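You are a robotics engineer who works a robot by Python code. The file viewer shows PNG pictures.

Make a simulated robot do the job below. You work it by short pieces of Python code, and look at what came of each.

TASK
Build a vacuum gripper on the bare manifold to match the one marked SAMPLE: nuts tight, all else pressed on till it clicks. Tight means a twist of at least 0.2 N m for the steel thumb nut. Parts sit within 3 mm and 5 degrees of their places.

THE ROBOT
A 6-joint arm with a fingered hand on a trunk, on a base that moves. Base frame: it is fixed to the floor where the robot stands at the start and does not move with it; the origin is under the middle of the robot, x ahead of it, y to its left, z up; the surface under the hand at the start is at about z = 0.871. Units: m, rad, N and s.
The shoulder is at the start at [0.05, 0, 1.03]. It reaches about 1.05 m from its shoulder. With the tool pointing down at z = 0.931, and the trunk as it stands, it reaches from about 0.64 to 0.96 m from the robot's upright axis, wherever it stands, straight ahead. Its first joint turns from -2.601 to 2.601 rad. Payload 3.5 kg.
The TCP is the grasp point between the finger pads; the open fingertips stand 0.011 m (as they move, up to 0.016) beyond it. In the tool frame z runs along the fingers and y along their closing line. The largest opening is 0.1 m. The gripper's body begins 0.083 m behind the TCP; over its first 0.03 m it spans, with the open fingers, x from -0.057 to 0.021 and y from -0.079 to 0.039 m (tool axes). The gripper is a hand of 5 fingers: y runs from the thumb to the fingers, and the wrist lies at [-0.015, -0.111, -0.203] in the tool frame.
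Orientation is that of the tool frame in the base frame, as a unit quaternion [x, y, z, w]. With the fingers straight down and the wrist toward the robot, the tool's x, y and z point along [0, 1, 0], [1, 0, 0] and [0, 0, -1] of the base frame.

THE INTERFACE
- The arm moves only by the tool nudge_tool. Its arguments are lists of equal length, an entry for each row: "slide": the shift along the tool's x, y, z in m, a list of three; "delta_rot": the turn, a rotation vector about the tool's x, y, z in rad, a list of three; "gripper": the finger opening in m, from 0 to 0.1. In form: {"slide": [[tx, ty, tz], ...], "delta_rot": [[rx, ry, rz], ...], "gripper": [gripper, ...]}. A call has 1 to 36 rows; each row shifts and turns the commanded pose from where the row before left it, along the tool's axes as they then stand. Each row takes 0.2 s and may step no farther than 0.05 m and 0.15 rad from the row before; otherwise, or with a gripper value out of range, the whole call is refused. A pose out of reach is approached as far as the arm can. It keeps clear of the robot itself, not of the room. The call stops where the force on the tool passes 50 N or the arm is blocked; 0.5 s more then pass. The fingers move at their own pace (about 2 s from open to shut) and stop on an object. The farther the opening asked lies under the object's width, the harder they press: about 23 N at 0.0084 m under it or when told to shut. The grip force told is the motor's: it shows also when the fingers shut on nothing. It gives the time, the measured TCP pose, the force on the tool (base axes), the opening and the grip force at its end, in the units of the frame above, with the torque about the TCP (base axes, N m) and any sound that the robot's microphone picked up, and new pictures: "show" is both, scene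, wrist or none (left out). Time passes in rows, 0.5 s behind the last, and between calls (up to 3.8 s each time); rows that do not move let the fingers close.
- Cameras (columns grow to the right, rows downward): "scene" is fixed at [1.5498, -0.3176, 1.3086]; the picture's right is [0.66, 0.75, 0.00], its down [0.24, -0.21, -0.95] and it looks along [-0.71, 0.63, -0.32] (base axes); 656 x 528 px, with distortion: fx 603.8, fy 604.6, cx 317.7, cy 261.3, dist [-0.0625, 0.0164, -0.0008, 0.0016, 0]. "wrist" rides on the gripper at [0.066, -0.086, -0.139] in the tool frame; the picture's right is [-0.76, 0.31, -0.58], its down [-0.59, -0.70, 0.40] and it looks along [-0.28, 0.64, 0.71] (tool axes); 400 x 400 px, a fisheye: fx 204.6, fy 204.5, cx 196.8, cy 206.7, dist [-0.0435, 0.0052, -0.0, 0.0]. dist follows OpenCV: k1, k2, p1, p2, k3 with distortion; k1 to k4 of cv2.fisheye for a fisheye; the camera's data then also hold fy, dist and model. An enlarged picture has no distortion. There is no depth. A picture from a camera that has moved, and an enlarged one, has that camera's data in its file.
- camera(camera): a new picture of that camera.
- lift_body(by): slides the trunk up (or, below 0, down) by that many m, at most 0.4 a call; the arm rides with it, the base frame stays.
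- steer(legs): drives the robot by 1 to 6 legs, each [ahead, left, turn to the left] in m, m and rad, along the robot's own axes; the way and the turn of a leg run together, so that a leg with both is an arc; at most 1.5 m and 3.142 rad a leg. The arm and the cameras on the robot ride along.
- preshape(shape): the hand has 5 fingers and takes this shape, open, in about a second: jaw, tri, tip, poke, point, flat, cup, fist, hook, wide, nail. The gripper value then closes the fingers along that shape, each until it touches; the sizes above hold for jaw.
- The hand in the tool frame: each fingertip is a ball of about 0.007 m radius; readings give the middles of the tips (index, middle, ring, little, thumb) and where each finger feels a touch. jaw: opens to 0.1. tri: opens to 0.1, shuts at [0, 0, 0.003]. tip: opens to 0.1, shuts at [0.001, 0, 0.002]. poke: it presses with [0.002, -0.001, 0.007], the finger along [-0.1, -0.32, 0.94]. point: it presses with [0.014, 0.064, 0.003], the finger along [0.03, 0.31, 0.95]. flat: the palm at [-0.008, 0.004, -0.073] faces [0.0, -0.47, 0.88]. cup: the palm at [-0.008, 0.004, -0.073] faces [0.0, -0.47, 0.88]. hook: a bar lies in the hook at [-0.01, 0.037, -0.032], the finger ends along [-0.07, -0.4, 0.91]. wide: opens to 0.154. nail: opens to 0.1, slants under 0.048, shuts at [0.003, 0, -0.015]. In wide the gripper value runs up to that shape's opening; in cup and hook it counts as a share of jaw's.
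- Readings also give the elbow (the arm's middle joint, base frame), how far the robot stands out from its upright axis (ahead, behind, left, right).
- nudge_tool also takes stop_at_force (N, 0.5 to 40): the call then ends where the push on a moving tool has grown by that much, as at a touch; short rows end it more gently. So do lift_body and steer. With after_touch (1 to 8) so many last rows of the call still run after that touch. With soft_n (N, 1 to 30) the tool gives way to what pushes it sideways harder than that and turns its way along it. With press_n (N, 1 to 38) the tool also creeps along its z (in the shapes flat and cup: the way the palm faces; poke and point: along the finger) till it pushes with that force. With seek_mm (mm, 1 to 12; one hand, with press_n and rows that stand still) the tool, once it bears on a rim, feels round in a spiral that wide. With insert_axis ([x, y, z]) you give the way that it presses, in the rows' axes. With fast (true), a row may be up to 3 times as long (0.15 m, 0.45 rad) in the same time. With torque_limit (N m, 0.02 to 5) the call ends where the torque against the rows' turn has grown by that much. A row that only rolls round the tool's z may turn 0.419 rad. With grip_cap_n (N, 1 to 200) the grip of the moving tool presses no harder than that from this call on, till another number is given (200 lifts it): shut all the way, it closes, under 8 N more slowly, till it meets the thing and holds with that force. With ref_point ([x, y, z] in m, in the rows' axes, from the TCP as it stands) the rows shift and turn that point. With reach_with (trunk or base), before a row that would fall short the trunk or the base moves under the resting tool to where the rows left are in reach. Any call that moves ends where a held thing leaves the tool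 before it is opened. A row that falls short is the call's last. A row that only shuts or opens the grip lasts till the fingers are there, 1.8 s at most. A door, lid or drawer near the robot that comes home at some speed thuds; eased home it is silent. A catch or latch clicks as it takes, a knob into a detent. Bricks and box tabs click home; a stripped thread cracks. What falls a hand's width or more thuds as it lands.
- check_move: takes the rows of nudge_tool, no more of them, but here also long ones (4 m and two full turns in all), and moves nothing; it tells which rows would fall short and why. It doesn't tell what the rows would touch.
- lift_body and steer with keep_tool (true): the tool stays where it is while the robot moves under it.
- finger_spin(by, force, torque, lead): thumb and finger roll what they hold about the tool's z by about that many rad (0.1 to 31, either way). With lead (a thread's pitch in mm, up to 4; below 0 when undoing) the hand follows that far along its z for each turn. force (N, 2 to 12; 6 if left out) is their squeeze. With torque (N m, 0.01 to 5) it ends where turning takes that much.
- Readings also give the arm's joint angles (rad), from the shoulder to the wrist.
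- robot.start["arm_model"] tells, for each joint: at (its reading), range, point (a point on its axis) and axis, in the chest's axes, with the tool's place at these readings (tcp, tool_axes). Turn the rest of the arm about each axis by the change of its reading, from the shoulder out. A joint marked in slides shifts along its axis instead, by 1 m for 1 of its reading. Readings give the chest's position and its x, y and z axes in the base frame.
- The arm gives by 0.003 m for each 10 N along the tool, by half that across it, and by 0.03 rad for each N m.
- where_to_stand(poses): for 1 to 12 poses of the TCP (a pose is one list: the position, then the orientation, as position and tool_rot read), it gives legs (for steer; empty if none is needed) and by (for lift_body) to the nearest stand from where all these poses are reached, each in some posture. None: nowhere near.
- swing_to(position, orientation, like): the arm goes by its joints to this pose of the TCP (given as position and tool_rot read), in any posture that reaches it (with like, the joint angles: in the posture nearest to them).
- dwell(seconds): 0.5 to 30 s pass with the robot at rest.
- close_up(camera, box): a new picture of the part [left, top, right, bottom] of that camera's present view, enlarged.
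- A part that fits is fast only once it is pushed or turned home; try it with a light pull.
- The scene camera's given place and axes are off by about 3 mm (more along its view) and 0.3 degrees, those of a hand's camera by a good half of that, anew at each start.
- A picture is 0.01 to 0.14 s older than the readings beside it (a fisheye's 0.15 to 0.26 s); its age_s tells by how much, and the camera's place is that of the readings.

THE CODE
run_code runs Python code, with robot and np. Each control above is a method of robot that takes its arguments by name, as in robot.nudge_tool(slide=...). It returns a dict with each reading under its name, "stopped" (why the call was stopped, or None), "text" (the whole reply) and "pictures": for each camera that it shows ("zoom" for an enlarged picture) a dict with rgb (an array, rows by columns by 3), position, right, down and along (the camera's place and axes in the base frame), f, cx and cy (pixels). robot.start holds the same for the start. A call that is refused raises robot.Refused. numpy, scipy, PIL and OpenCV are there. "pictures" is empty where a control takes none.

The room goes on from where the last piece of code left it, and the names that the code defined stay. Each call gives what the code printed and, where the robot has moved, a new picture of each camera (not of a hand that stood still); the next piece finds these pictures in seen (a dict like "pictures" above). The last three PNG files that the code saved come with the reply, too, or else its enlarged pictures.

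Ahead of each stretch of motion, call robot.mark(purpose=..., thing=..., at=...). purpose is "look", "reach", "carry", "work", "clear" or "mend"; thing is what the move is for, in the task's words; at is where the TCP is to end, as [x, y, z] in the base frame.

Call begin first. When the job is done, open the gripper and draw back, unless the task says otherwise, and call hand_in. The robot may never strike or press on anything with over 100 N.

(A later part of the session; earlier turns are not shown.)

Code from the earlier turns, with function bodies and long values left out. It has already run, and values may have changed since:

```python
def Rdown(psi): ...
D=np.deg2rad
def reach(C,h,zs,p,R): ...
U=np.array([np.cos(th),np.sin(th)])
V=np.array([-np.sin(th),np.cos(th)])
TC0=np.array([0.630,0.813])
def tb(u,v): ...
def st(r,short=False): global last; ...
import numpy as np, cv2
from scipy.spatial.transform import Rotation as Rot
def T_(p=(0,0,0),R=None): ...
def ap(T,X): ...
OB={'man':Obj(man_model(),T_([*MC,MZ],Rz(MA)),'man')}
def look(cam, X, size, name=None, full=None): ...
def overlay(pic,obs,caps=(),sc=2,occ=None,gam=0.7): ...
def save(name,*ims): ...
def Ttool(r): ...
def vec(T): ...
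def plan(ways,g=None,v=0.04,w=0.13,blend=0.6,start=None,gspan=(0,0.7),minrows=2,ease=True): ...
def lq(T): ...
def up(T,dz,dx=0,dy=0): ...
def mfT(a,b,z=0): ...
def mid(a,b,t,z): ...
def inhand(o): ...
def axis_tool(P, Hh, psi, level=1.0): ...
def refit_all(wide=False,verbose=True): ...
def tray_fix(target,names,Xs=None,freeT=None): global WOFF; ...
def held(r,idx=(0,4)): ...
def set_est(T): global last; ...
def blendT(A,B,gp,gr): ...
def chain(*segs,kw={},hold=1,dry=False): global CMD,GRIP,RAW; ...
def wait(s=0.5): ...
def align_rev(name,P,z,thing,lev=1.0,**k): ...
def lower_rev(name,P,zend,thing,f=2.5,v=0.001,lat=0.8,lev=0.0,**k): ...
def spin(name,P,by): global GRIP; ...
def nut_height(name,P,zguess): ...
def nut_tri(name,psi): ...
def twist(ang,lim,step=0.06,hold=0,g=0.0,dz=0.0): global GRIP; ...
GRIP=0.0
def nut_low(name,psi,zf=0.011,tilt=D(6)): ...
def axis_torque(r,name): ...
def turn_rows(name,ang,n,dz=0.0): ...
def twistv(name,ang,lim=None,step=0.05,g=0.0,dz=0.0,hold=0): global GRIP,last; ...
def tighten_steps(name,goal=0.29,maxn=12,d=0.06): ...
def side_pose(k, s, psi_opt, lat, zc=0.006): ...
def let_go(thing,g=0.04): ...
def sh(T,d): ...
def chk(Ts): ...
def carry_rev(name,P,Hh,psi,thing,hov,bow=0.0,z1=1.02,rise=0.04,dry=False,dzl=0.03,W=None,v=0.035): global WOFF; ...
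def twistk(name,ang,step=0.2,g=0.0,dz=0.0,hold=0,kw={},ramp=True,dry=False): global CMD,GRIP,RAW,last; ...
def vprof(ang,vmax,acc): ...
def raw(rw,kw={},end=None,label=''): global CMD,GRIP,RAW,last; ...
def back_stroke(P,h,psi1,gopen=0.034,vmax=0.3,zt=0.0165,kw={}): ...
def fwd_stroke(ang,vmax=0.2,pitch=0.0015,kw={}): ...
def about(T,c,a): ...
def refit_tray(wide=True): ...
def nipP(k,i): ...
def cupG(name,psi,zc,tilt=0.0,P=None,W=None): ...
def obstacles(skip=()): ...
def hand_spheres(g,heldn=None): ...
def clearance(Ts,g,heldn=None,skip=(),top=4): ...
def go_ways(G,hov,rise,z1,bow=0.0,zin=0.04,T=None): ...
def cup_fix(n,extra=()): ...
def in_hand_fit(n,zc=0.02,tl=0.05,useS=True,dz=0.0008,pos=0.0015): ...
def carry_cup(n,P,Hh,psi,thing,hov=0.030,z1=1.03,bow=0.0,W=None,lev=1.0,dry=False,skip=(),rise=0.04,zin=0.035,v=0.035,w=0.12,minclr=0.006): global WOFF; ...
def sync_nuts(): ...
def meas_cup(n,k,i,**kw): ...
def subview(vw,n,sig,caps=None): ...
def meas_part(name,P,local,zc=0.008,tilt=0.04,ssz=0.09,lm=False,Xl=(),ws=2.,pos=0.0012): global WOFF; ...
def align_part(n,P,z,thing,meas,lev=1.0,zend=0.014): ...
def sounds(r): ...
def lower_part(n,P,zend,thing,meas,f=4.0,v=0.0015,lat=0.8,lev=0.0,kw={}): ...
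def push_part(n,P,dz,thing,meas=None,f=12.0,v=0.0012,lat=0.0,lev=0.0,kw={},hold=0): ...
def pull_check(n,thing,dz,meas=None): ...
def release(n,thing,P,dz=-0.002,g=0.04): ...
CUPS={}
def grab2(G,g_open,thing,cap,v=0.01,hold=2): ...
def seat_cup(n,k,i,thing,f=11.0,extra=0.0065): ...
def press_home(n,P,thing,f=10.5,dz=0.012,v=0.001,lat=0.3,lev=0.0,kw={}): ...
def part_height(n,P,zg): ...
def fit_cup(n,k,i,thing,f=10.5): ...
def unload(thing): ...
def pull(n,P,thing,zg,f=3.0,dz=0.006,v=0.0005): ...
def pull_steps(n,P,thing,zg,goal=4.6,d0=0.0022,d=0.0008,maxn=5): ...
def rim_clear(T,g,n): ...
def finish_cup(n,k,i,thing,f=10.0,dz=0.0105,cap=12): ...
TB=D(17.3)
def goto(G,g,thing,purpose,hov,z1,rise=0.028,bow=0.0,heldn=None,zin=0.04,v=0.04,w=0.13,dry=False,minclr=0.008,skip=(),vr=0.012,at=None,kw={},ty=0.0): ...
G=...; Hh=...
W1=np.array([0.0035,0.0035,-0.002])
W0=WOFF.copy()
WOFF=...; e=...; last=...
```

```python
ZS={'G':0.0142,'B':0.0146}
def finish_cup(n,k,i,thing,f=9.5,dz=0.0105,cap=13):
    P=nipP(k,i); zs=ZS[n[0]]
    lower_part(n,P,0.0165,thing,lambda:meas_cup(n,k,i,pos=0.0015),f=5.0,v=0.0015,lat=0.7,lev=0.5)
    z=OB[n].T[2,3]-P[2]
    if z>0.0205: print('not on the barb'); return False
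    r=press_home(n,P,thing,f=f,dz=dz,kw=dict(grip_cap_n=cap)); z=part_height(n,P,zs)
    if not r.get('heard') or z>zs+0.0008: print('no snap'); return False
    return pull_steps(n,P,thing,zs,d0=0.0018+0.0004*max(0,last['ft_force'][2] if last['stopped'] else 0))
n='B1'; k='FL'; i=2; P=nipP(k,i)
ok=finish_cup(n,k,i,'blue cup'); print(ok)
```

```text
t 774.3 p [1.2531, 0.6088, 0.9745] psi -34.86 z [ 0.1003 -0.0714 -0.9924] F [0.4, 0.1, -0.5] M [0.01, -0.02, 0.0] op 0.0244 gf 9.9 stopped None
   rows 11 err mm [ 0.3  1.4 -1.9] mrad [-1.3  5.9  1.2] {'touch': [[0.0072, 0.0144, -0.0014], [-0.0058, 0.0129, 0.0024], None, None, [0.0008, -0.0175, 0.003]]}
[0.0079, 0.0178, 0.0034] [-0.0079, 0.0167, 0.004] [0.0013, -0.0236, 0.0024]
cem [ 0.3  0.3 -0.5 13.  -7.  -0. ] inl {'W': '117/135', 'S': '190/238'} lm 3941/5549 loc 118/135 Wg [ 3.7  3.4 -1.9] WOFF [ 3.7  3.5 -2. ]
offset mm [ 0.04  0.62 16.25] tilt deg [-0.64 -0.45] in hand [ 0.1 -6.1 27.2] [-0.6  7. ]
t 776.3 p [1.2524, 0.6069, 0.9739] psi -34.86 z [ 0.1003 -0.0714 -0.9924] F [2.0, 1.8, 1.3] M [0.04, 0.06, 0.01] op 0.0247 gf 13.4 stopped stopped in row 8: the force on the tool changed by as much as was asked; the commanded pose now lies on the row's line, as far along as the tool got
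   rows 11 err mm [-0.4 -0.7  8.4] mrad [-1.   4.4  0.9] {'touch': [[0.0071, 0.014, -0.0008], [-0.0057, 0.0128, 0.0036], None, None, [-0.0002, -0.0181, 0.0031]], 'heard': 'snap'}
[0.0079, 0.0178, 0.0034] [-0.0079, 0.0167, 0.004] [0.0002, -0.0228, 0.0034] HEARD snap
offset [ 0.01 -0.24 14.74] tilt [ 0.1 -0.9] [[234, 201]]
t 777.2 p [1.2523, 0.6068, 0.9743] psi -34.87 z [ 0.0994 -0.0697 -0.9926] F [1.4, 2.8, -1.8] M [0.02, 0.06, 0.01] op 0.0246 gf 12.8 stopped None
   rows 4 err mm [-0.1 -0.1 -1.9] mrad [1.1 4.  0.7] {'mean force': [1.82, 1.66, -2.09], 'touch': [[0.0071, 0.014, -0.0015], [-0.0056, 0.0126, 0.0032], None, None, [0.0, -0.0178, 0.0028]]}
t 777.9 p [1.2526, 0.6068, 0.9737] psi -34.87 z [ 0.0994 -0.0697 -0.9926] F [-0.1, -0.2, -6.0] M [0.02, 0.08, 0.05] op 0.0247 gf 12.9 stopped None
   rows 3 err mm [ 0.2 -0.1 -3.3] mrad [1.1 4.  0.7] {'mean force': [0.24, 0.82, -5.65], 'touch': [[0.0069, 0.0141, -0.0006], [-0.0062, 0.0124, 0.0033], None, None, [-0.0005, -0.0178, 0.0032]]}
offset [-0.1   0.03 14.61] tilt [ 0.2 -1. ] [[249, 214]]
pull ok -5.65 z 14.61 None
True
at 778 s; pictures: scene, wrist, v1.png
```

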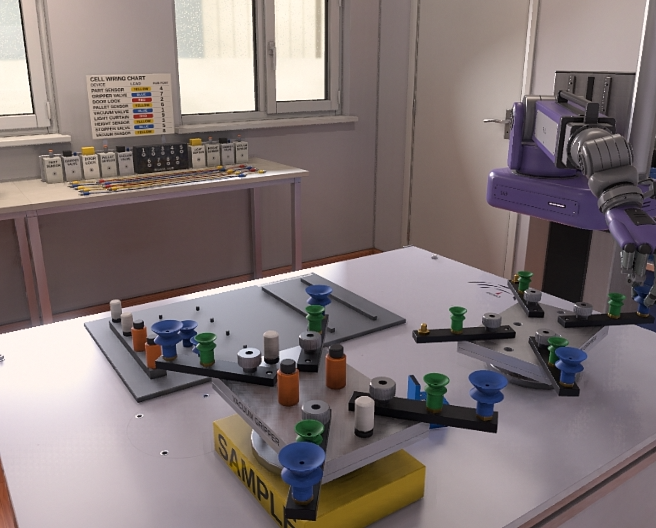

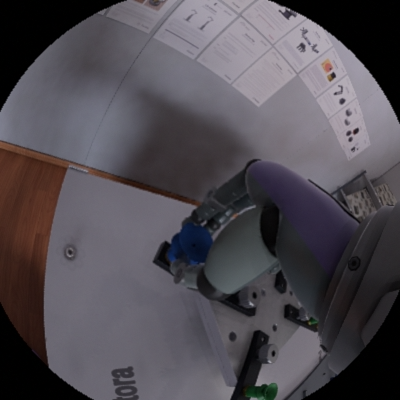

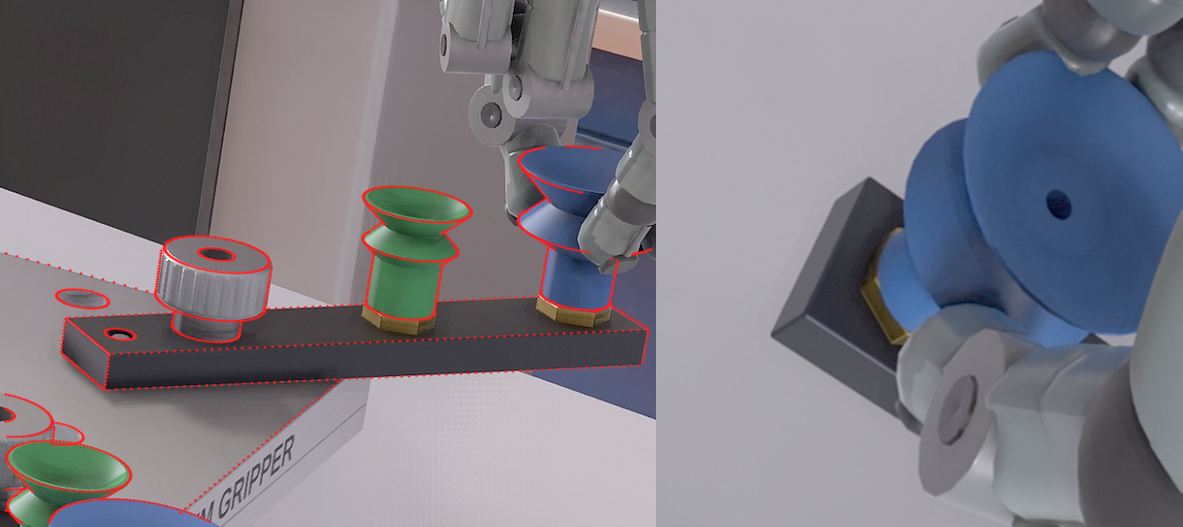

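```python
release('B1','blue cup',P+[0,0,0.0145],dz=-0.003,g=0.049); CUPS['B1']=('FL',2)
print(TC0,U,V,tb(0,0))
HOLES={'Vn':(-0.03,0),'Vf':(0.03,0),'Sl':(0,0.0884),'Sr':(0,-0.0884)}
def holeP(h): return np.array(mfT(*HOLES[h],0))[:3] if np.ndim(mfT(*HOLES[h],0))==1 else mfT(*HOLES[h],0)[:3,3]
hd=np.arctan2(U[1],U[0])
tg={n:OB[n].T[:3,3]+[0,0,0.03] for n in ('B3','B4','V1','V2','S1','S2')}; tg.update({h:holeP(h)+[0,0,0.033] for h in HOLES}); tg['NR2']=nipP('NR',2)+[0,0,0.043]; tg['NL2']=nipP('NL',2)+[0,0,0.043]
for v_ in (-0.22,-0.28,-0.34):
    C=np.array(tb(-0.332,v_))[:2]; print('v',v_,C)
    for k_,p in tg.items():
        okp=[ps for ps in range(-140,100,5) if 0.495<reach(C,hd,1.18,p,Rdown(D(ps)))[0]<0.803 and reach(C,hd,1.18,p,Rdown(D(ps)))[1]<1.9]
        seg=[]; 
        for ps in okp:
            if seg and ps-seg[-1][1]==5: seg[-1][1]=ps
            else: seg.append([ps,ps])
        print('  ',k_,'dir %.0f'%np.rad2deg(np.arctan2(p[1]-C[1],p[0]-C[0])),'d %.3f'%np.linalg.norm(p[:2]-C),seg)
save('v1',overlay(look('scene',P,0.09),[],sc=1,gam=.6))
```

```text
t 779.8 p [1.252, 0.6072, 0.9731] psi -34.86 z [ 0.1003 -0.0714 -0.9924] F [0.8, 0.4, 0.2] M [0.0, 0.02, 0.0] op 0.0488 gf 0.0 stopped None
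   rows 2 err mm [-0.4  0.3 -0.9] mrad [-0.7  3.1  0.6] {}
[0.63  0.813] [ 0.99   -0.1409] [0.1409 0.99  ] [0.63  0.813]
v -0.22 [0.2703 0.642 ]
   B3 dir -48 d 0.728 [[-140, 75]]
   B4 dir -45 d 0.778 [[-140, 60]]
   V1 dir -52 d 0.778 [[-140, 50]]
   V2 dir -49 d 0.825 [[-140, 30]]
   S1 dir -59 d 0.692 [[-140, 60]]
   S2 dir -55 d 0.734 [[-140, 60]]
   Vn dir -12 d 0.879 [[-90, 50]]
   Vf dir -11 d 0.937 [[-55, 15]]
   Sl dir -6 d 0.888 [[-80, 50]]
   Sr dir -17 d 0.936 [[-60, 10]]
   NR2 dir -22 d 0.863 [[-110, 45]]
   NL2 dir -3 d 0.776 [[-115, 95]]
v -0.28 [0.2619 0.5826]
   B3 dir -44 d 0.691 [[-140, 75]]
   B4 dir -41 d 0.744 [[-140, 80]]
   V1 dir -49 d 0.738 [[-140, 70]]
   V2 dir -46 d 0.787 [[-140, 55]]
   S1 dir -56 d 0.647 [[-140, 60]]
   S2 dir -52 d 0.691 [[-140, 65]]
   Vn dir -8 d 0.877 [[-85, 55]]
   Vf dir -7 d 0.936 [[-50, 20]]
   Sl dir -2 d 0.892 [[-70, 55]]
   Sr dir -13 d 0.929 [[-60, 20]]
   NR2 dir -19 d 0.850 [[-110, 55]]
   NL2 dir 1 d 0.783 [[-110, 95]]
v -0.34 [0.2534 0.5232]
   B3 dir -40 d 0.658 [[-140, 80]]
   B4 dir -37 d 0.713 [[-140, 85]]
   V1 dir -45 d 0.700 [[-140, 75]]
   V2 dir -42 d 0.752 [[-140, 75]]
   S1 dir -52 d 0.604 [[-140, -110], [-20, 65]]
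   S2 dir -48 d 0.651 [[-140, 70]]
   Vn dir -4 d 0.879 [[-80, 60]]
   Vf dir -4 d 0.939 [[-45, 25]]
   Sl dir 2 d 0.900 [[-65, 55]]
   Sr dir -9 d 0.926 [[-60, 25]]
   NR2 dir -15 d 0.842 [[-110, 65]]
   NL2 dir 5 d 0.795 [[-105, 95]]
at 780 s; pictures: scene, wrist, v1.png
```

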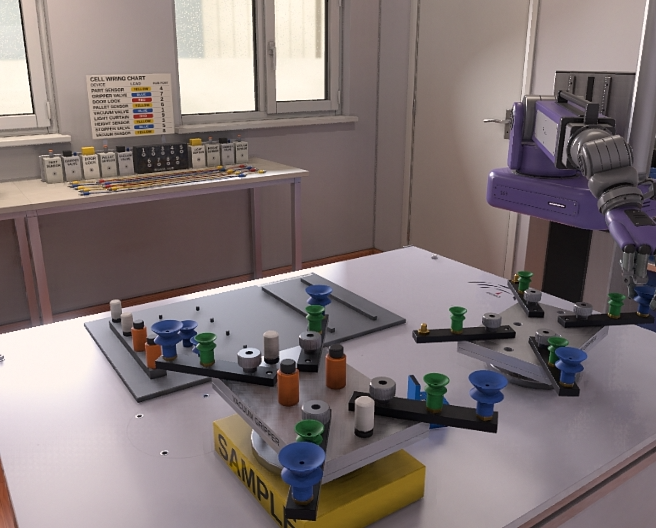

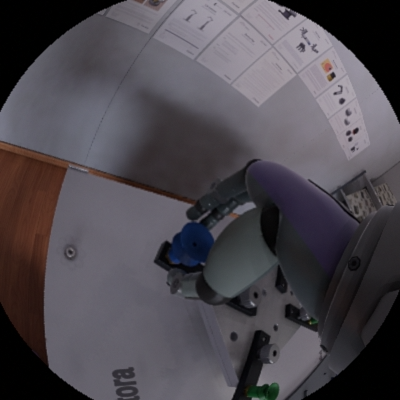

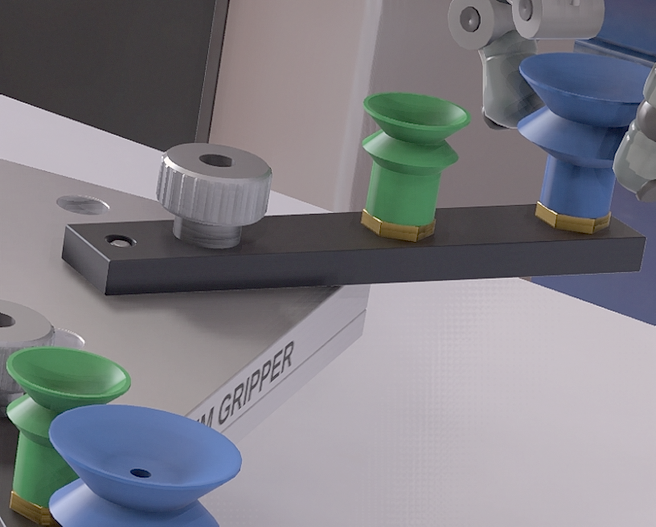

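```python
T=Ttool(last); yh=T[:3,1]*[1,1,0]; yh/=np.linalg.norm(yh); T1=sh(up(T,0.002),-0.002*yh); T2=sh(up(T,0.026),-0.003*yh); T3=T_(T2[:3,3]+[0,0,0.05],Rdown(D(-45)))
robot.mark(purpose='clear',thing='blue cup',at=[float(x) for x in T3[:3,3]])
r=chain(([T1,T2],None,dict(v=0.012,ease=False,blend=0.05)),([T3],None,dict(v=0.02,w=0.08,ease=False)),hold=0)
def leg_to(C,h):
    x,y,a=last['robot x, y, heading']; d=np.array(C)[:2]-[x,y]; return [float(d[0]*np.cos(a)+d[1]*np.sin(a)),float(-d[0]*np.sin(a)+d[1]*np.cos(a)),float((h-a+np.pi)%(2*np.pi)-np.pi)]
l1=leg_to(tb(0,0.434),hd-np.pi/2); print(l1)
robot.mark(purpose='reach',thing='blue cup',at=[float(x) for x in OB['B4'].T[:3,3]+[0,0,0.029]])
r=robot.steer(legs=[l1,[0.0,-0.682,1.571]]); st(r,True); print(r['robot x, y, heading'],tb(-0.434,0),hd)
if not r['stopped']:
    l3=leg_to(tb(-0.333,-0.245),hd); print(l3)
    r=robot.steer(legs=[l3]); st(r,True); x,y,a=r['robot x, y, heading']; d=np.array([x,y])-TC0; print(r['robot x, y, heading'],'u,v',d@U,d@V,r['stands out'],r['chest position'])
```

```text
t 781.5 p [1.2492, 0.6099, 1.0494] psi -45.23 z [ 0.0011  0.0026 -1.    ] F [0.0, 0.2, -0.1] M [0.0, 0.0, -0.02] op 0.0489 gf 0.0 stopped None
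   rows 6 err mm [-0.7  1.3 -0.6] mrad [ 2.6 -1.1 -4. ] {}
[-0.10333646436490695, -0.15351012258256805, -0.009167996206437046]
t 786.7 p [0.7199, 1.2905, 1.0499] psi 43.99 z [-0.0029  0.0034 -1.    ] F [0.0, 0.0, -0.2] M [0.01, -0.02, 0.0] op 0.0489 gf 0.0 stopped None
[0.2006, 0.8751, -0.146] [0.2003 0.8742] -0.1413716694115407
[0.10200350581057627, -0.2455080054529626, 0.004628330588459129]
t 792.9 p [0.7726, 1.0851, 1.0493] psi 44.10 z [-0.0029  0.0034 -1.    ] F [-0.3, 0.3, 0.1] M [0.02, -0.05, 0.0] op 0.0489 gf 0.0 stopped stopped in leg 1: the robot was blocked (the scanner: something stands in the base's way); the commanded pose is now the measured one
[0.2577, 0.6711, -0.147] u,v -0.34859192295593144 -0.19294188568034149 [0.515, 0.346, 0.533, 0.319] [0.2562, 0.673, 1.1814]
at 793 s; pictures: scene, wrist
```

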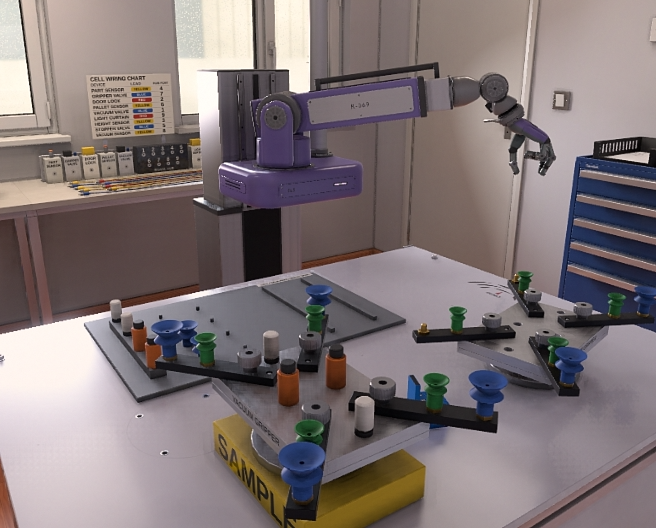

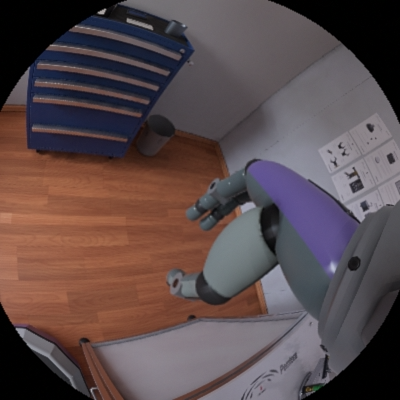

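```python
def psi_ok(p,tilt=0.0,lo=0.495,hi=0.805):
    okp=[]
    for ps in range(-140,100,5):
        T=T_(p,Rdown(D(ps))@Rot.from_rotvec([-tilt,0,0]).as_matrix()); L_,q_=lq(T)
        if lo<L_<hi and q_<1.9: okp.append(ps)
    seg=[]
    for ps in okp:
        if seg and ps-seg[-1][1]==5: seg[-1][1]=ps
        else: seg.append([ps,ps])
    return seg
C=np.array(last['robot x, y, heading'][:2])
for k_,p in tg.items(): print(k_,'dir %.0f'%np.rad2deg(np.arctan2(p[1]-C[1],p[0]-C[0])),'d %.3f'%np.linalg.norm(p[:2]-C),psi_ok(p),psi_ok(p,D(3)))
refit_all(); refit_tray(wide=False)
```

```text
B3 dir -48 d 0.758 [[-140, 70]] [[-140, 65]]
B4 dir -45 d 0.807 [[-140, 45]] [[-140, 45]]
V1 dir -52 d 0.809 [[-140, 35]] [[-140, 35]]
V2 dir -49 d 0.855 [[-135, 15]] [[-135, 15]]
S1 dir -59 d 0.724 [[-140, 60]] [[-140, 55]]
S2 dir -56 d 0.765 [[-140, 55]] [[-140, 55]]
Vn dir -14 d 0.898 [[-80, 40]] [[-85, 40]]
Vf dir -12 d 0.955 [[-40, 0]] [[-50, 10]]
Sl dir -8 d 0.904 [[-75, 40]] [[-75, 45]]
Sr dir -18 d 0.957 [[-45, -10]] [[-55, 0]]
NR2 dir -24 d 0.886 [[-100, 35]] [[-100, 35]]
NL2 dir -5 d 0.791 [[-120, 95]] [[-115, 95]]
assembly shift mm [-0.03  0.01] turn deg -0.03 [1.1605 0.4621 0.93  ]
{'B3': '475/762', 'B4': '336/627', 'V1': '236/248', 'S1': '168/207', 'V2': '302/466', 'S2': '152/194', 'R1': '147/202', 'R2': '207/256'}
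{'B3': [-0.1, -0.1, -0.0], 'B4': [-0.1, -0.1, -0.0], 'V1': [-0.1, -0.1, -0.0], 'S1': [-0.1, -0.1, -0.0], 'V2': [-0.1, -0.1, -0.0], 'S2': [-0.1, -0.1, -0.0], 'R1': [-0.1, -0.1, -0.0], 'R2': [-0.1, -0.1, -0.0]}
at 793 s; pictures: v1.png
```

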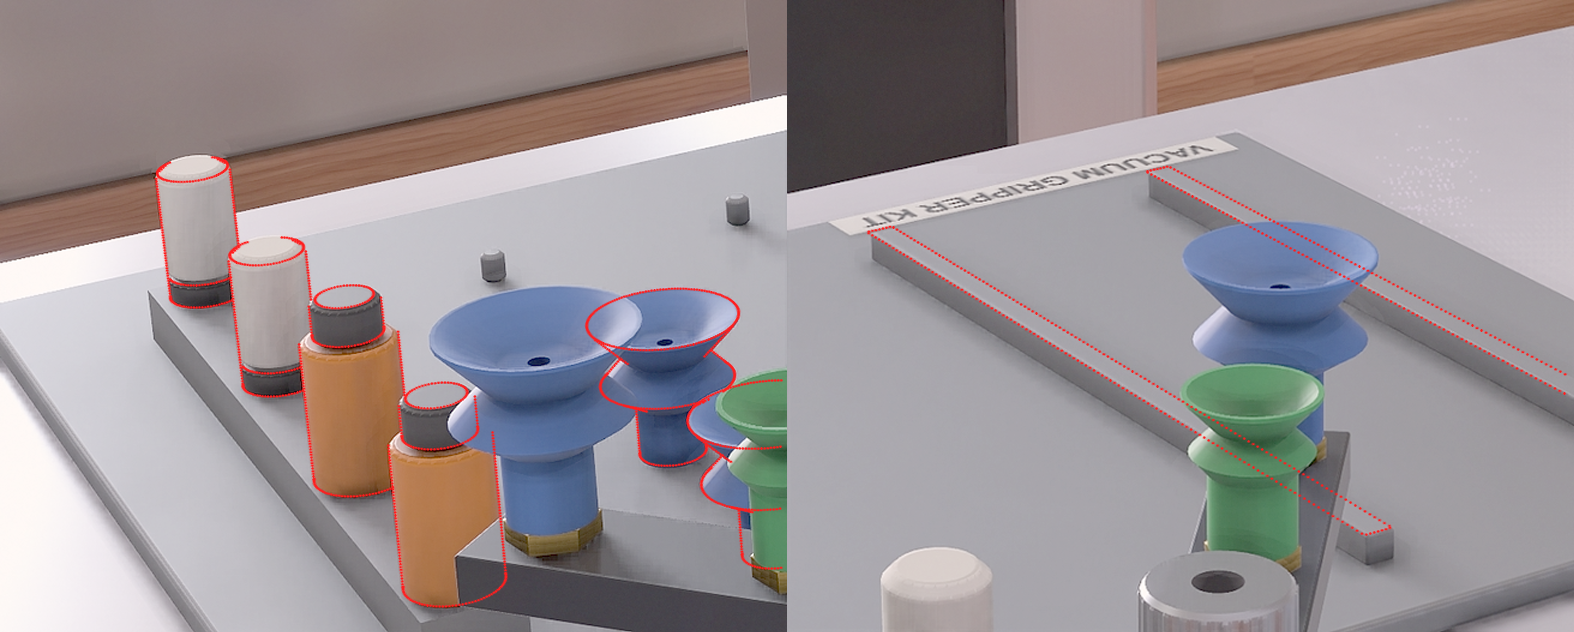

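```python
def polar_ways(G,hov,z1,zin=0.04,ts=(0.2,0.4,0.6,0.8),dr=0.0,T=None):
    T=Ttool(last) if T is None else T; C=np.array(last['robot x, y, heading'][:2]); v0=vec(T); v1=vec(G); a=[np.arctan2(*(v[1::-1]-C[::-1])) for v in (v0,v1)]; rr=[np.linalg.norm(v[:2]-C) for v in (v0,v1)]; W=[]
    for t in list(ts)+[0.94]:
        z=z1 if t<0.85 else G[2,3]+hov+zin; M=mid(v0,v1,t,z); an=a[0]+t*(a[1]-a[0]); r_=rr[0]+t*(rr[1]-rr[0])+dr*np.sin(np.pi*t); M[:2,3]=C+r_*np.array([np.cos(an),np.sin(an)]); W.append(M)
    return W+[up(G,hov+zin*0.4),up(G,hov)]
WOFF=np.array([0.0,0.001,-0.002]); G=cupG('B4',D(-45),0.0262,D(3))
ways=polar_ways(G,0.032,1.04,zin=0.05,dr=-0.01)
Ts=chain((ways,0.051,dict(v=0.048,w=0.13,blend=0.5)),hold=3,dry=True); cl=clearance(Ts,0.051,top=5); print(cl)
assert cl[0][1]>8
robot.mark(purpose='reach',thing='blue cup',at=[float(x) for x in G[:3,3]])
r=chain((ways,0.051,dict(v=0.048,w=0.13,blend=0.5)),hold=3)
v=tray_fix('B4',['B4','B3','V2','V1','S2','S1','R2','R1'],Xs=[ap(OB[k].T,[0,0,0.015]) for k in ('B4','B3','V2','V1')]+[ap(OB['R2'].T,[0.11,0,0.005]),ap(OB['R2'].T,[-0.11,0,0.005]),ap(OB['R1'].T,[0.11,0,0.005])])
print(np.round(ap(inhand(OB['B4']),[0,0,0.0262+0.032])*1000,1))
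```

```text
rows 29 L 0.520..0.650 q6max 1.06 every row is in reach
[('B4', np.float64(17.7), 25), ('B3', np.float64(22.3), 25), ('V2', np.float64(31.3), 25), ('sampleB1', np.float64(39.0), 21), ('V1', np.float64(50.2), 25)]
t 799.4 p [0.8244, 0.0956, 0.9381] psi -44.83 z [ 0.0413 -0.0369 -0.9985] F [0.7, 0.3, -0.5] M [0.0, 0.01, -0.01] op 0.0502 gf 0.1 stopped None
   rows 29 err mm [ 0.7  0.6 -2. ] mrad [-0.  -4.2  3.2] {'mean force': [0.01, -0.2, -0.05], 'stops so far': 1}
cam [-2.6  1.7  0.3 11.7 -5.1  2.7] {'B4': '212/257', 'B3': '236/261', 'V2': '0/62'} WOFF [ 2.4 -0.8 -2.3] target in hand [-1.2 -5.8 59.7]
[-1.2 -2.7  1.6]
at 799 s; pictures: scene, wrist, v1.png
```

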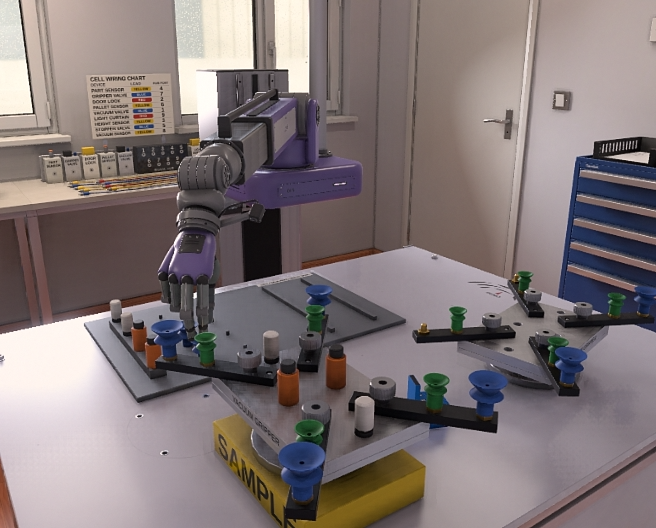

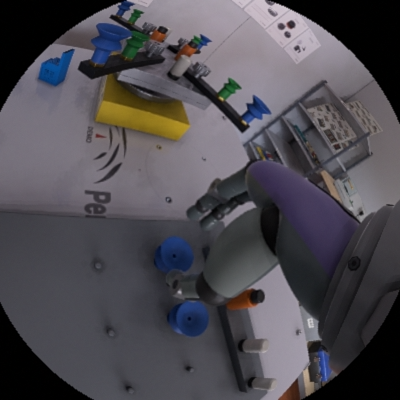

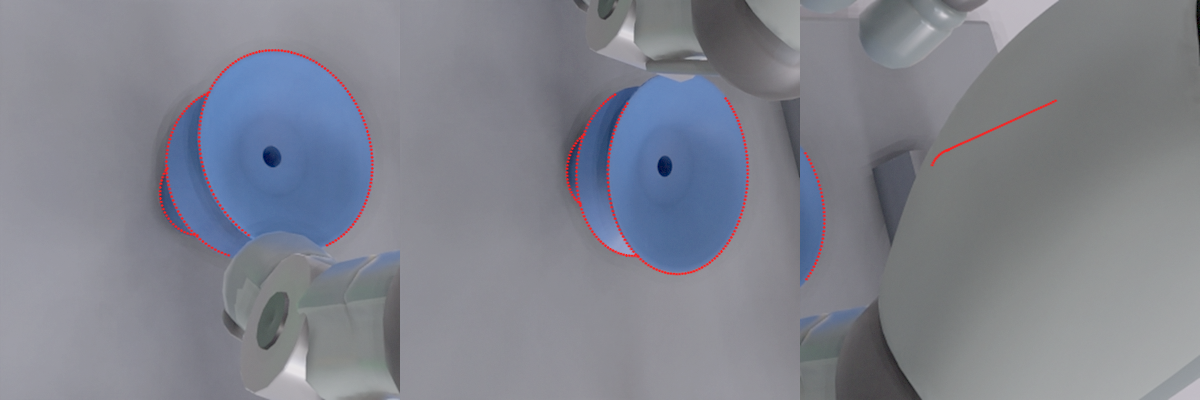

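```python
WTA=np.array([0.0022,-0.0006,-0.0022]); WOFF=(2*WOFF+WTA)/3
G=cupG('B4',D(-45),0.0264,D(3))
r=grab2(G,0.051,'blue cup',10,hold=2); print(held(r,(0,1,4)),r['fingertips'])
Hh=in_hand_fit('B4',tl=0.05,useS=False,dz=0.0005)
WMA=np.array([0.003,0.002,-0.002]); W0=WOFF.copy()
for ps in (20,35):
    carry_cup('B4',nipP('NL',2),Hh,D(ps),'blue cup',hov=0.031,z1=1.04,bow=0.0,skip=(('NL',2),),W=WMA,lev=0.8,v=0.045,zin=0.055,dry=True)
    WOFF=WMA.copy(); Tq=axis_tool(nipP('NL',2)+[0,0,0.012],Hh,D(ps)); l0=dict(last); set_est(Tq); print(ps,lq(Tq),clearance([Tq],0.05,skip=(('NL',2),),top=3)); last=l0; WOFF=W0.copy()
```

```text
t 802.7 p [0.8209, 0.0962, 0.9092] psi -44.83 z [ 0.0413 -0.0369 -0.9985] F [0.6, -1.5, -0.1] M [0.0, -0.01, -0.02] op 0.0251 gf 6.7 stopped None
   rows 9 err mm [-0.4 -0.6  0.7] mrad [-0.  -4.2  3.2] {'mean force': [0.36, -0.35, 0.05], 'touch': [[0.0079, 0.0132, 0.0039], [-0.007, 0.0124, 0.0032], None, None, [-0.0008, -0.0185, 0.0022]], 'stops so far': 1}
True [[0.0091, 0.017, 0.0041], [-0.0085, 0.017, 0.0034], [-0.0229, -0.0174, -0.0464], [-0.0314, -0.0179, -0.0554], [-0.0004, -0.0251, 0.0027]]
cem [  -2.     1.5   -1.4 -106.5  -81.5    0. ] {'W': '157/160'} in hand [-0.2 -1.  27.9] [ 1.2 -5.7] world tilt [-5.3  7. ] z 0.8785
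rows 23 L 0.605..0.667 q6max 1.17 every row is in reach [('G1', 17.1, 15), ('NL', 19.3, 15), ('NL1', 31.6, 15), ('B3', 44.9, 0)]
20 (np.float64(0.6711727571013237), np.float64(1.1204602041962533)) [('G1', np.float64(12.7), 0), ('NL', np.float64(19.8), 0), ('NL1', np.float64(26.6), 0)]
rows 23 L 0.609..0.686 q6max 1.26 every row is in reach [('G1', 17.9, 15), ('NL', 19.3, 15), ('NL1', 32.2, 15), ('B3', 44.9, 0)]
35 (np.float64(0.6892974439347936), np.float64(1.2231783254576776)) [('G1', np.float64(13.8), 0), ('NL', np.float64(22.6), 0), ('NL1', np.float64(34.5), 0)]
at 803 s; pictures: scene, wrist, v1.png
```

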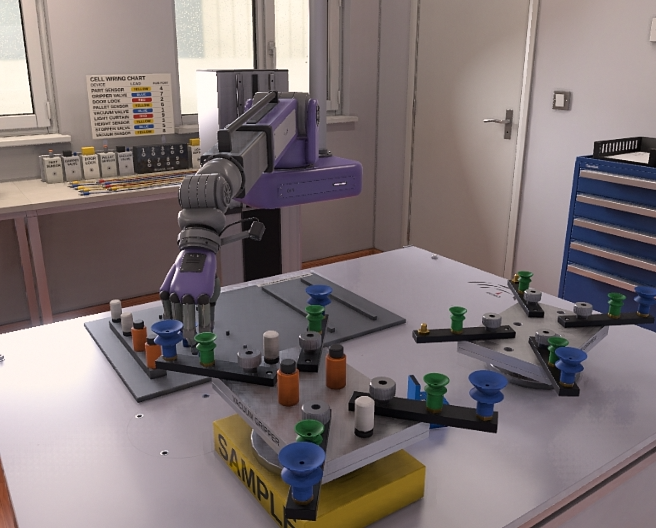

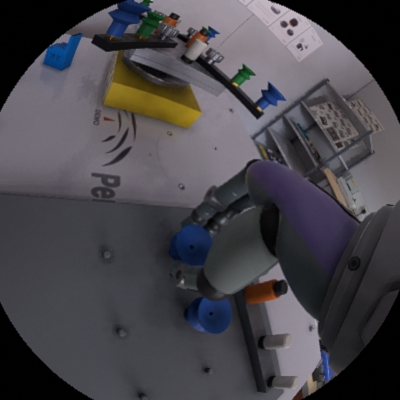

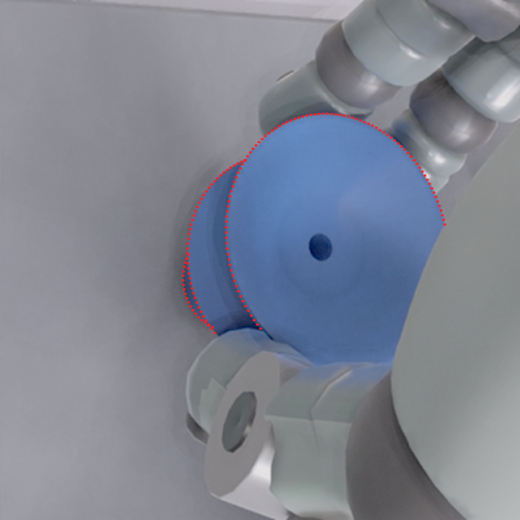

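```python
n='B4'; k='NR'; i=2; P=nipP(k,i)
carry_cup(n,P,Hh,D(-30),'blue cup',hov=0.031,z1=1.01,bow=0.05,skip=((k,i),),W=WMA,lev=0.7,v=0.035,zin=0.04,dry=True)
Ts=carry_cup(n,P,Hh,D(-30),'blue cup',hov=0.031,z1=1.01,bow=0.065,skip=((k,i),),W=WMA,lev=0.7,v=0.035,zin=0.04,dry=True)
W0=WOFF.copy(); WOFF=WMA.copy(); print(clearance(Ts,0.04,n,skip=(n,(k,i)),top=8)); WOFF=W0
```

```text
rows 20 L 0.634..0.742 q6max 1.05 every row is in reach [('G3', 18.3, 12), ('NR', 19.3, 12), ('sampleB1', 25.6, 6), ('NR1', 32.5, 12)]
rows 20 L 0.628..0.742 q6max 1.05 every row is in reach [('G3', 18.3, 12), ('NR', 19.3, 12), ('NR1', 32.5, 12), ('sampleB1', 34.7, 6)]
[('B3', np.float64(16.0), 0), ('G3', np.float64(18.3), 16), ('NR', np.float64(19.3), 16), ('V2', np.float64(19.4), 0), ('sampleB1', np.float64(29.8), 10), ('NR1', np.float64(32.5), 16), ('V1', np.float64(37.7), 0), ('plate', np.float64(57.2), 16)]
at 803 s; pictures: scene, wrist
```

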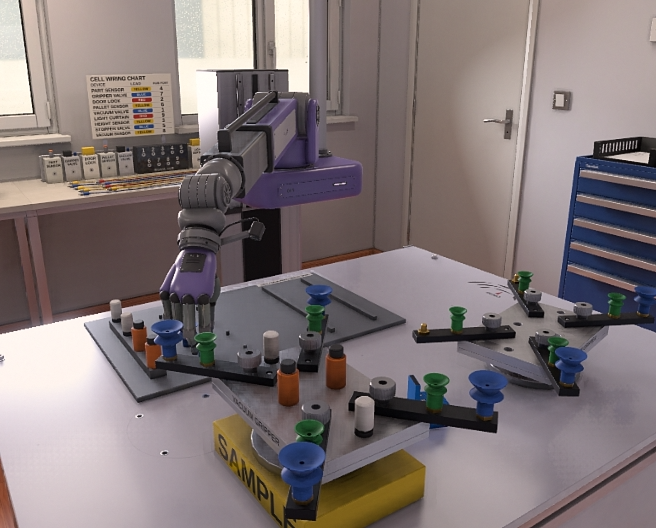

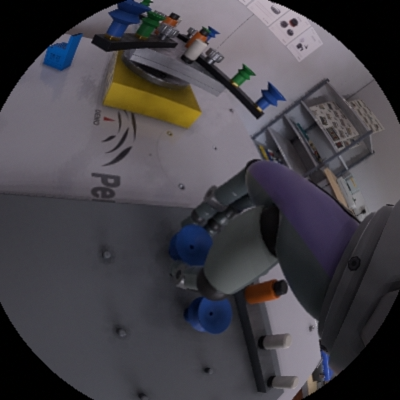

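```python
r=carry_cup(n,P,Hh,D(-30),'blue cup',hov=0.032,z1=1.01,bow=0.075,skip=((k,i),),W=WMA,lev=0.7,v=0.035,zin=0.04)
print(held(last,(0,1,4)),last['fingertips'])
v2,vs=meas_cup(n,k,i,tilt=0.06,pos=0.0015,lm=True)
```

```text
rows 20 L 0.624..0.742 q6max 1.06 every row is in reach [('G3', 18.5, 12), ('NR', 20.3, 12), ('NR1', 33.0, 12), ('sampleB1', 40.8, 6)]
t 807.2 p [1.069, 0.3087, 0.9918] psi -30.21 z [-0.0514  0.0534 -0.9972] F [-0.5, 0.5, -0.6] M [-0.01, -0.03, -0.02] op 0.0241 gf 10.0 stopped None
   rows 20 err mm [1.6 0.4 0. ] mrad [ 5.4 -0.7 -4.6] {'mean force': [-0.1, -0.08, -0.37], 'touch': [[0.0069, 0.0115, 0.0039], [-0.0066, 0.0137, 0.0038], None, None, [-0.0006, -0.0193, 0.0017]], 'stops so far': 1}
True [[0.0091, 0.017, 0.0041], [-0.0085, 0.017, 0.0034], [-0.0227, -0.0182, -0.0551], [-0.0319, -0.017, -0.0621], [-0.0009, -0.024, 0.0025]]
cem [-0.1 -0.2 -0.5 11.4  4.3  0. ] inl {'W': '134/152', 'S': '135/188'} lm 1915/3145 loc 206/229 Wg [ 3.2  1.9 -3.4] WOFF [ 2.9  1.7 -3.3]
offset mm [ 0.57  0.27 30.38] tilt deg [-1.12  0.15] in hand [ 0.1 -1.3 28.3] [ 0.5 -5. ]
at 807 s; pictures: scene, wrist, v1.png, v2.png
```

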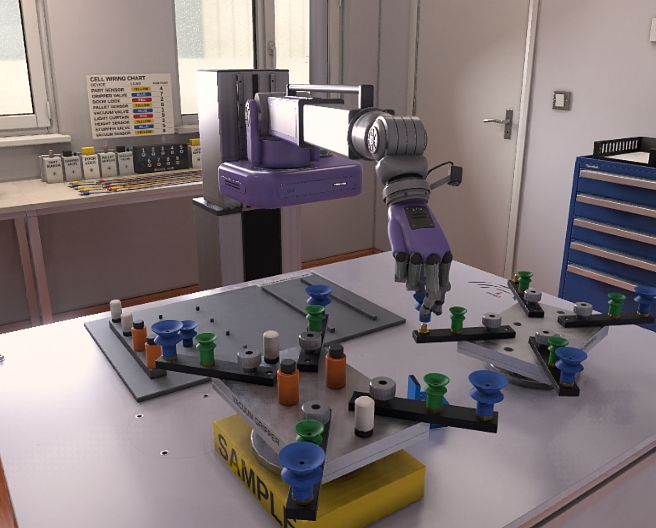

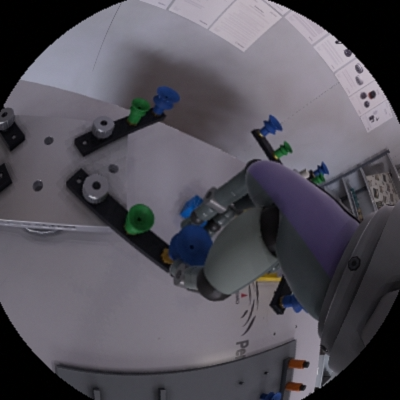

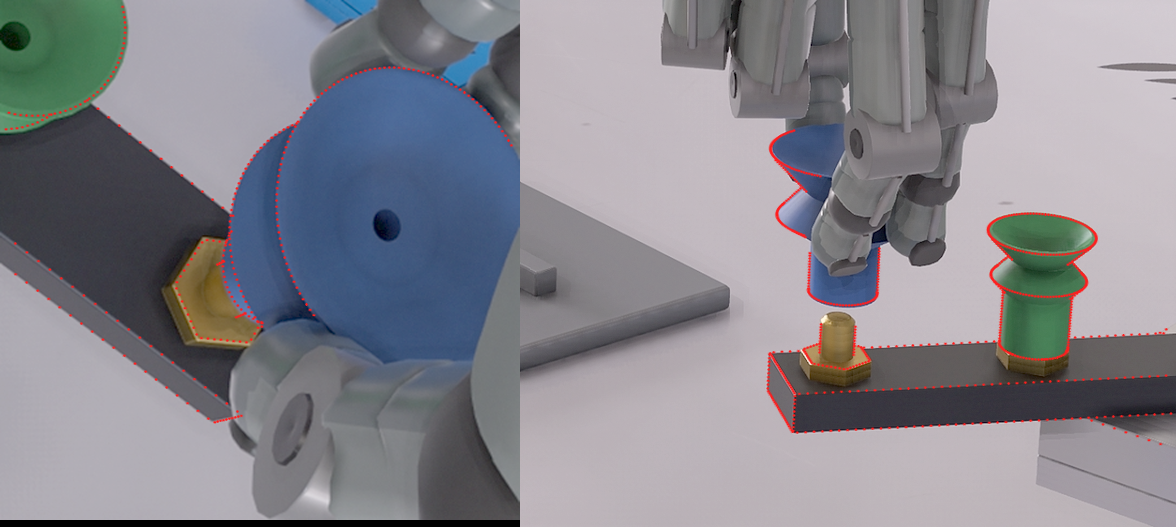

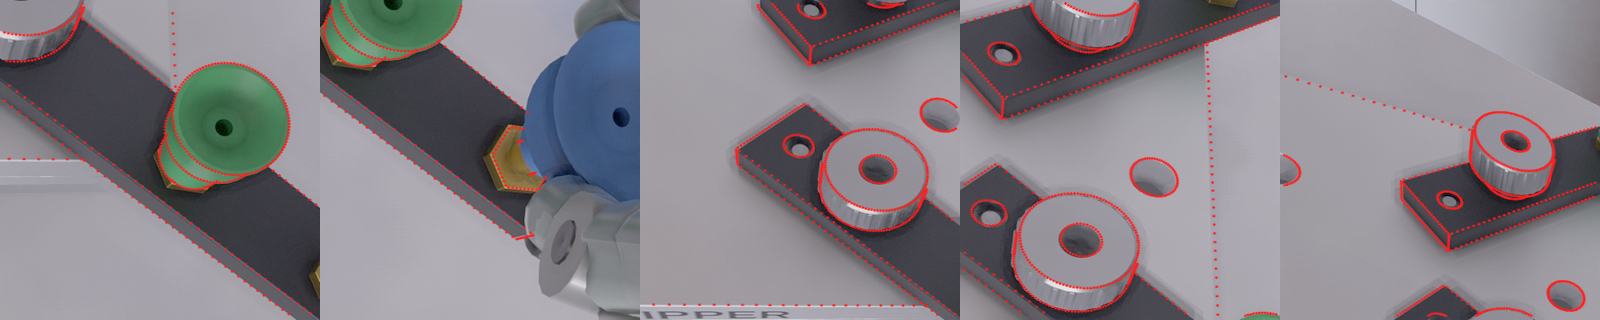

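```python
ok=finish_cup(n,k,i,'blue cup'); print(ok)
```

```text
t 809.8 p [1.0683, 0.3082, 0.9793] psi -30.07 z [-0.0666  0.0515 -0.9964] F [0.9, -0.5, 0.1] M [-0.01, -0.04, -0.02] op 0.0246 gf 10.2 stopped None
   rows 11 err mm [ 0.2 -0.1  1.4] mrad [ 1.   4.8 -0.3] {'touch': [[0.0074, 0.0119, 0.0048], [-0.0078, 0.0121, 0.0036], None, None, [-0.0007, -0.019, 0.0026]], 'stops so far': 1}
[0.0091, 0.017, 0.0041] [-0.0085, 0.017, 0.0034] [-0.0004, -0.0252, 0.0029]
cem [ -0.4  -0.7  -0.6  -7.9 -15.8   0. ] inl {'W': '123/150', 'S': '140/191'} lm 2219/3691 loc 161/172 Wg [ 2.8  2.  -2.3] WOFF [ 2.3  1.8 -1.7]
offset mm [-0.08 -0.29 17.79] tilt deg [-1.69  0.05] in hand [-0.3 -0.7 28.9] [-0.1 -6.1]
t 812.3 p [1.0687, 0.3088, 0.9745] psi -30.01 z [-0.0667  0.0516 -0.9964] F [2.2, -0.3, 2.8] M [-0.02, 0.04, 0.03] op 0.0246 gf 13.2 stopped stopped in row 10: the force on the tool changed by as much as was asked; the commanded pose now lies on the row's line, as far along as the tool got
   rows 11 err mm [0.6 0.5 6.8] mrad [0.8 3.6 0.8] {'touch': [[0.0065, 0.0116, 0.0028], [-0.006, 0.0126, 0.0031], None, None, [0.0, -0.0184, 0.0022]], 'heard': 'snap', 'stops so far': 1}
[0.0083, 0.0173, 0.0046] [-0.0085, 0.017, 0.0034] [-0.0001, -0.0237, 0.003] HEARD snap
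offset [-0.01 -0.34 14.33] tilt [-0.7  0.8] [[195, 150]]
t 813.3 p [1.0686, 0.3095, 0.9762] psi -30.07 z [-0.0693  0.0523 -0.9962] F [2.1, 0.7, -3.7] M [0.02, 0.0, 0.02] op 0.0242 gf 13.3 stopped None
   rows 5 err mm [-0.1  0.7 -1.2] mrad [ 1.2  5.2 -0.4] {'mean force': [1.93, 0.12, -3.4], 'touch': [[0.0058, 0.0131, 0.0029], [-0.0078, 0.0127, 0.0041], None, None, [0.0005, -0.019, 0.0023]], 'stops so far': 1}
t 814.0 p [1.0685, 0.3095, 0.9764] psi -30.01 z [-0.0667  0.0516 -0.9964] F [1.8, 0.4, -6.2] M [-0.04, -0.05, 0.04] op 0.0241 gf 13.3 stopped None
   rows 3 err mm [-0.2  0.7 -1.8] mrad [0.6 2.5 0.5] {'mean force': [1.73, 0.89, -5.31], 'touch': [[0.0061, 0.0122, 0.0026], [-0.007, 0.0129, 0.0042], None, None, [-0.0005, -0.0194, 0.0013]], 'stops so far': 1}
offset [-0.06 -0.25 14.1 ] tilt [-0.8  1.1] [[211, 165]]
pull ok -5.31 z 14.1 None
True
at 814 s; pictures: scene, wrist, v1.png
```

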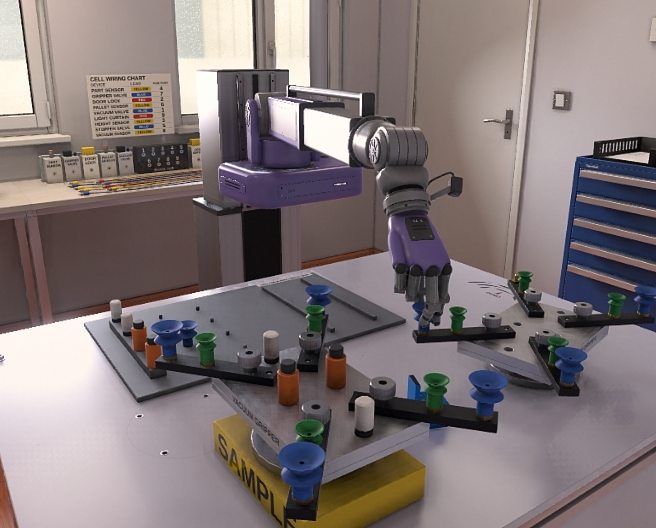

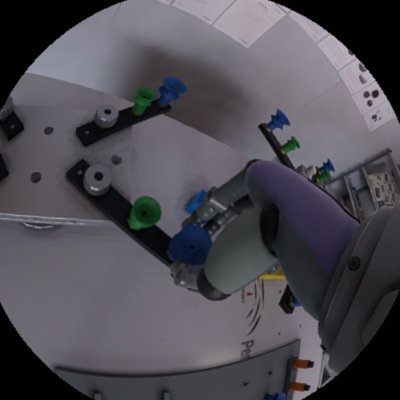

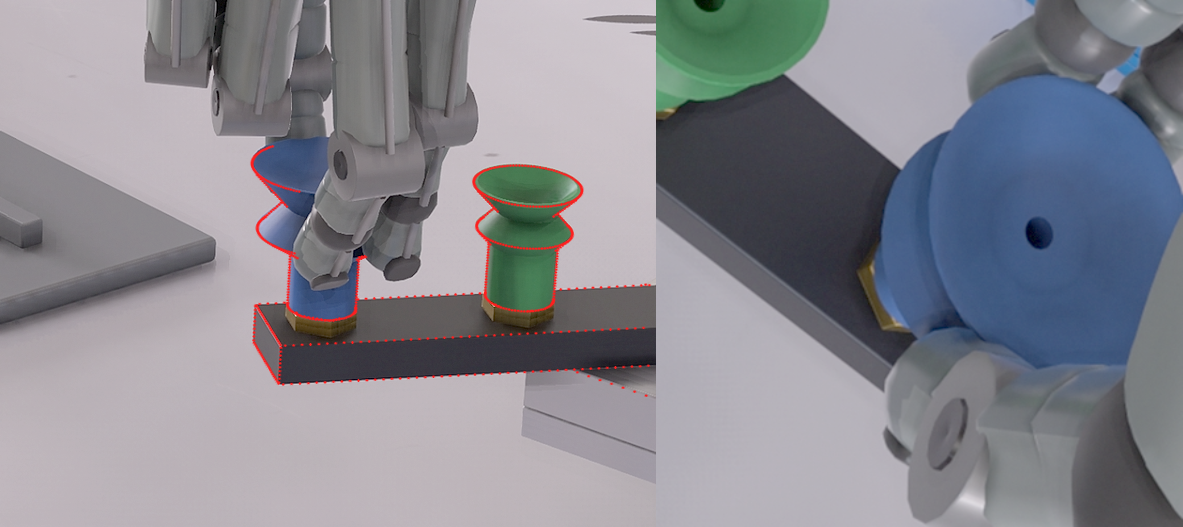

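```python
WOFF=np.array([0.0027,0.0019,-0.0025]); OB[n].T=T_(P+[0,0,0.0142]); Tq=up(Ttool(last),-0.0025); print(rim_clear(Tq,0.05,n))
release('B4','blue cup',P+[0,0,0.0142],dz=-0.0025,g=0.05); CUPS['B4']=('NR',2)
T=Ttool(last); yh=T[:3,1]*[1,1,0]; yh/=np.linalg.norm(yh); G=cupG('G3',D(-33),0.0235); G=G@T_([0,0.001,0])
ways=[sh(up(T,0.004),-0.0015*yh),sh(up(T,0.026),-0.002*yh),mid(vec(T),vec(G),0.5,T[2,3]+0.031),up(G,0.028),up(G,0.012),G]
Ts=chain((ways,0.04,dict(v=0.012,w=0.05,blend=0.5,gspan=(0.4,0.7))),hold=3,dry=True); 
print(clearance(Ts[:5],0.05,top=3),clearance(Ts[5:],0.04,top=4)) 
save('v1',overlay(look('scene',P,0.09),[],sc=1,gam=.6))
```

```text
[11.5 11.2  3.5]
t 815.9 p [1.0682, 0.3094, 0.9761] psi -30.01 z [-0.0667  0.0516 -0.9964] F [0.5, -0.1, -0.5] M [-0.02, 0.02, 0.01] op 0.052 gf 0.0 stopped None
   rows 2 err mm [-0.5  0.6  0.4] mrad [0.6 2.5 0.5] {'stops so far': 1}
rows 14 L 0.736..0.745 q6max 1.04 every row is in reach
[('B4', np.float64(2.9), 0), ('NR2', np.float64(23.9), 0), ('G3', np.float64(27.1), 4)] [('B4', np.float64(4.1), 0), ('G3', np.float64(5.8), 4), ('NR1', np.float64(17.5), 5), ('NR', np.float64(22.7), 5)]
at 816 s; pictures: scene, wrist, v1.png
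```

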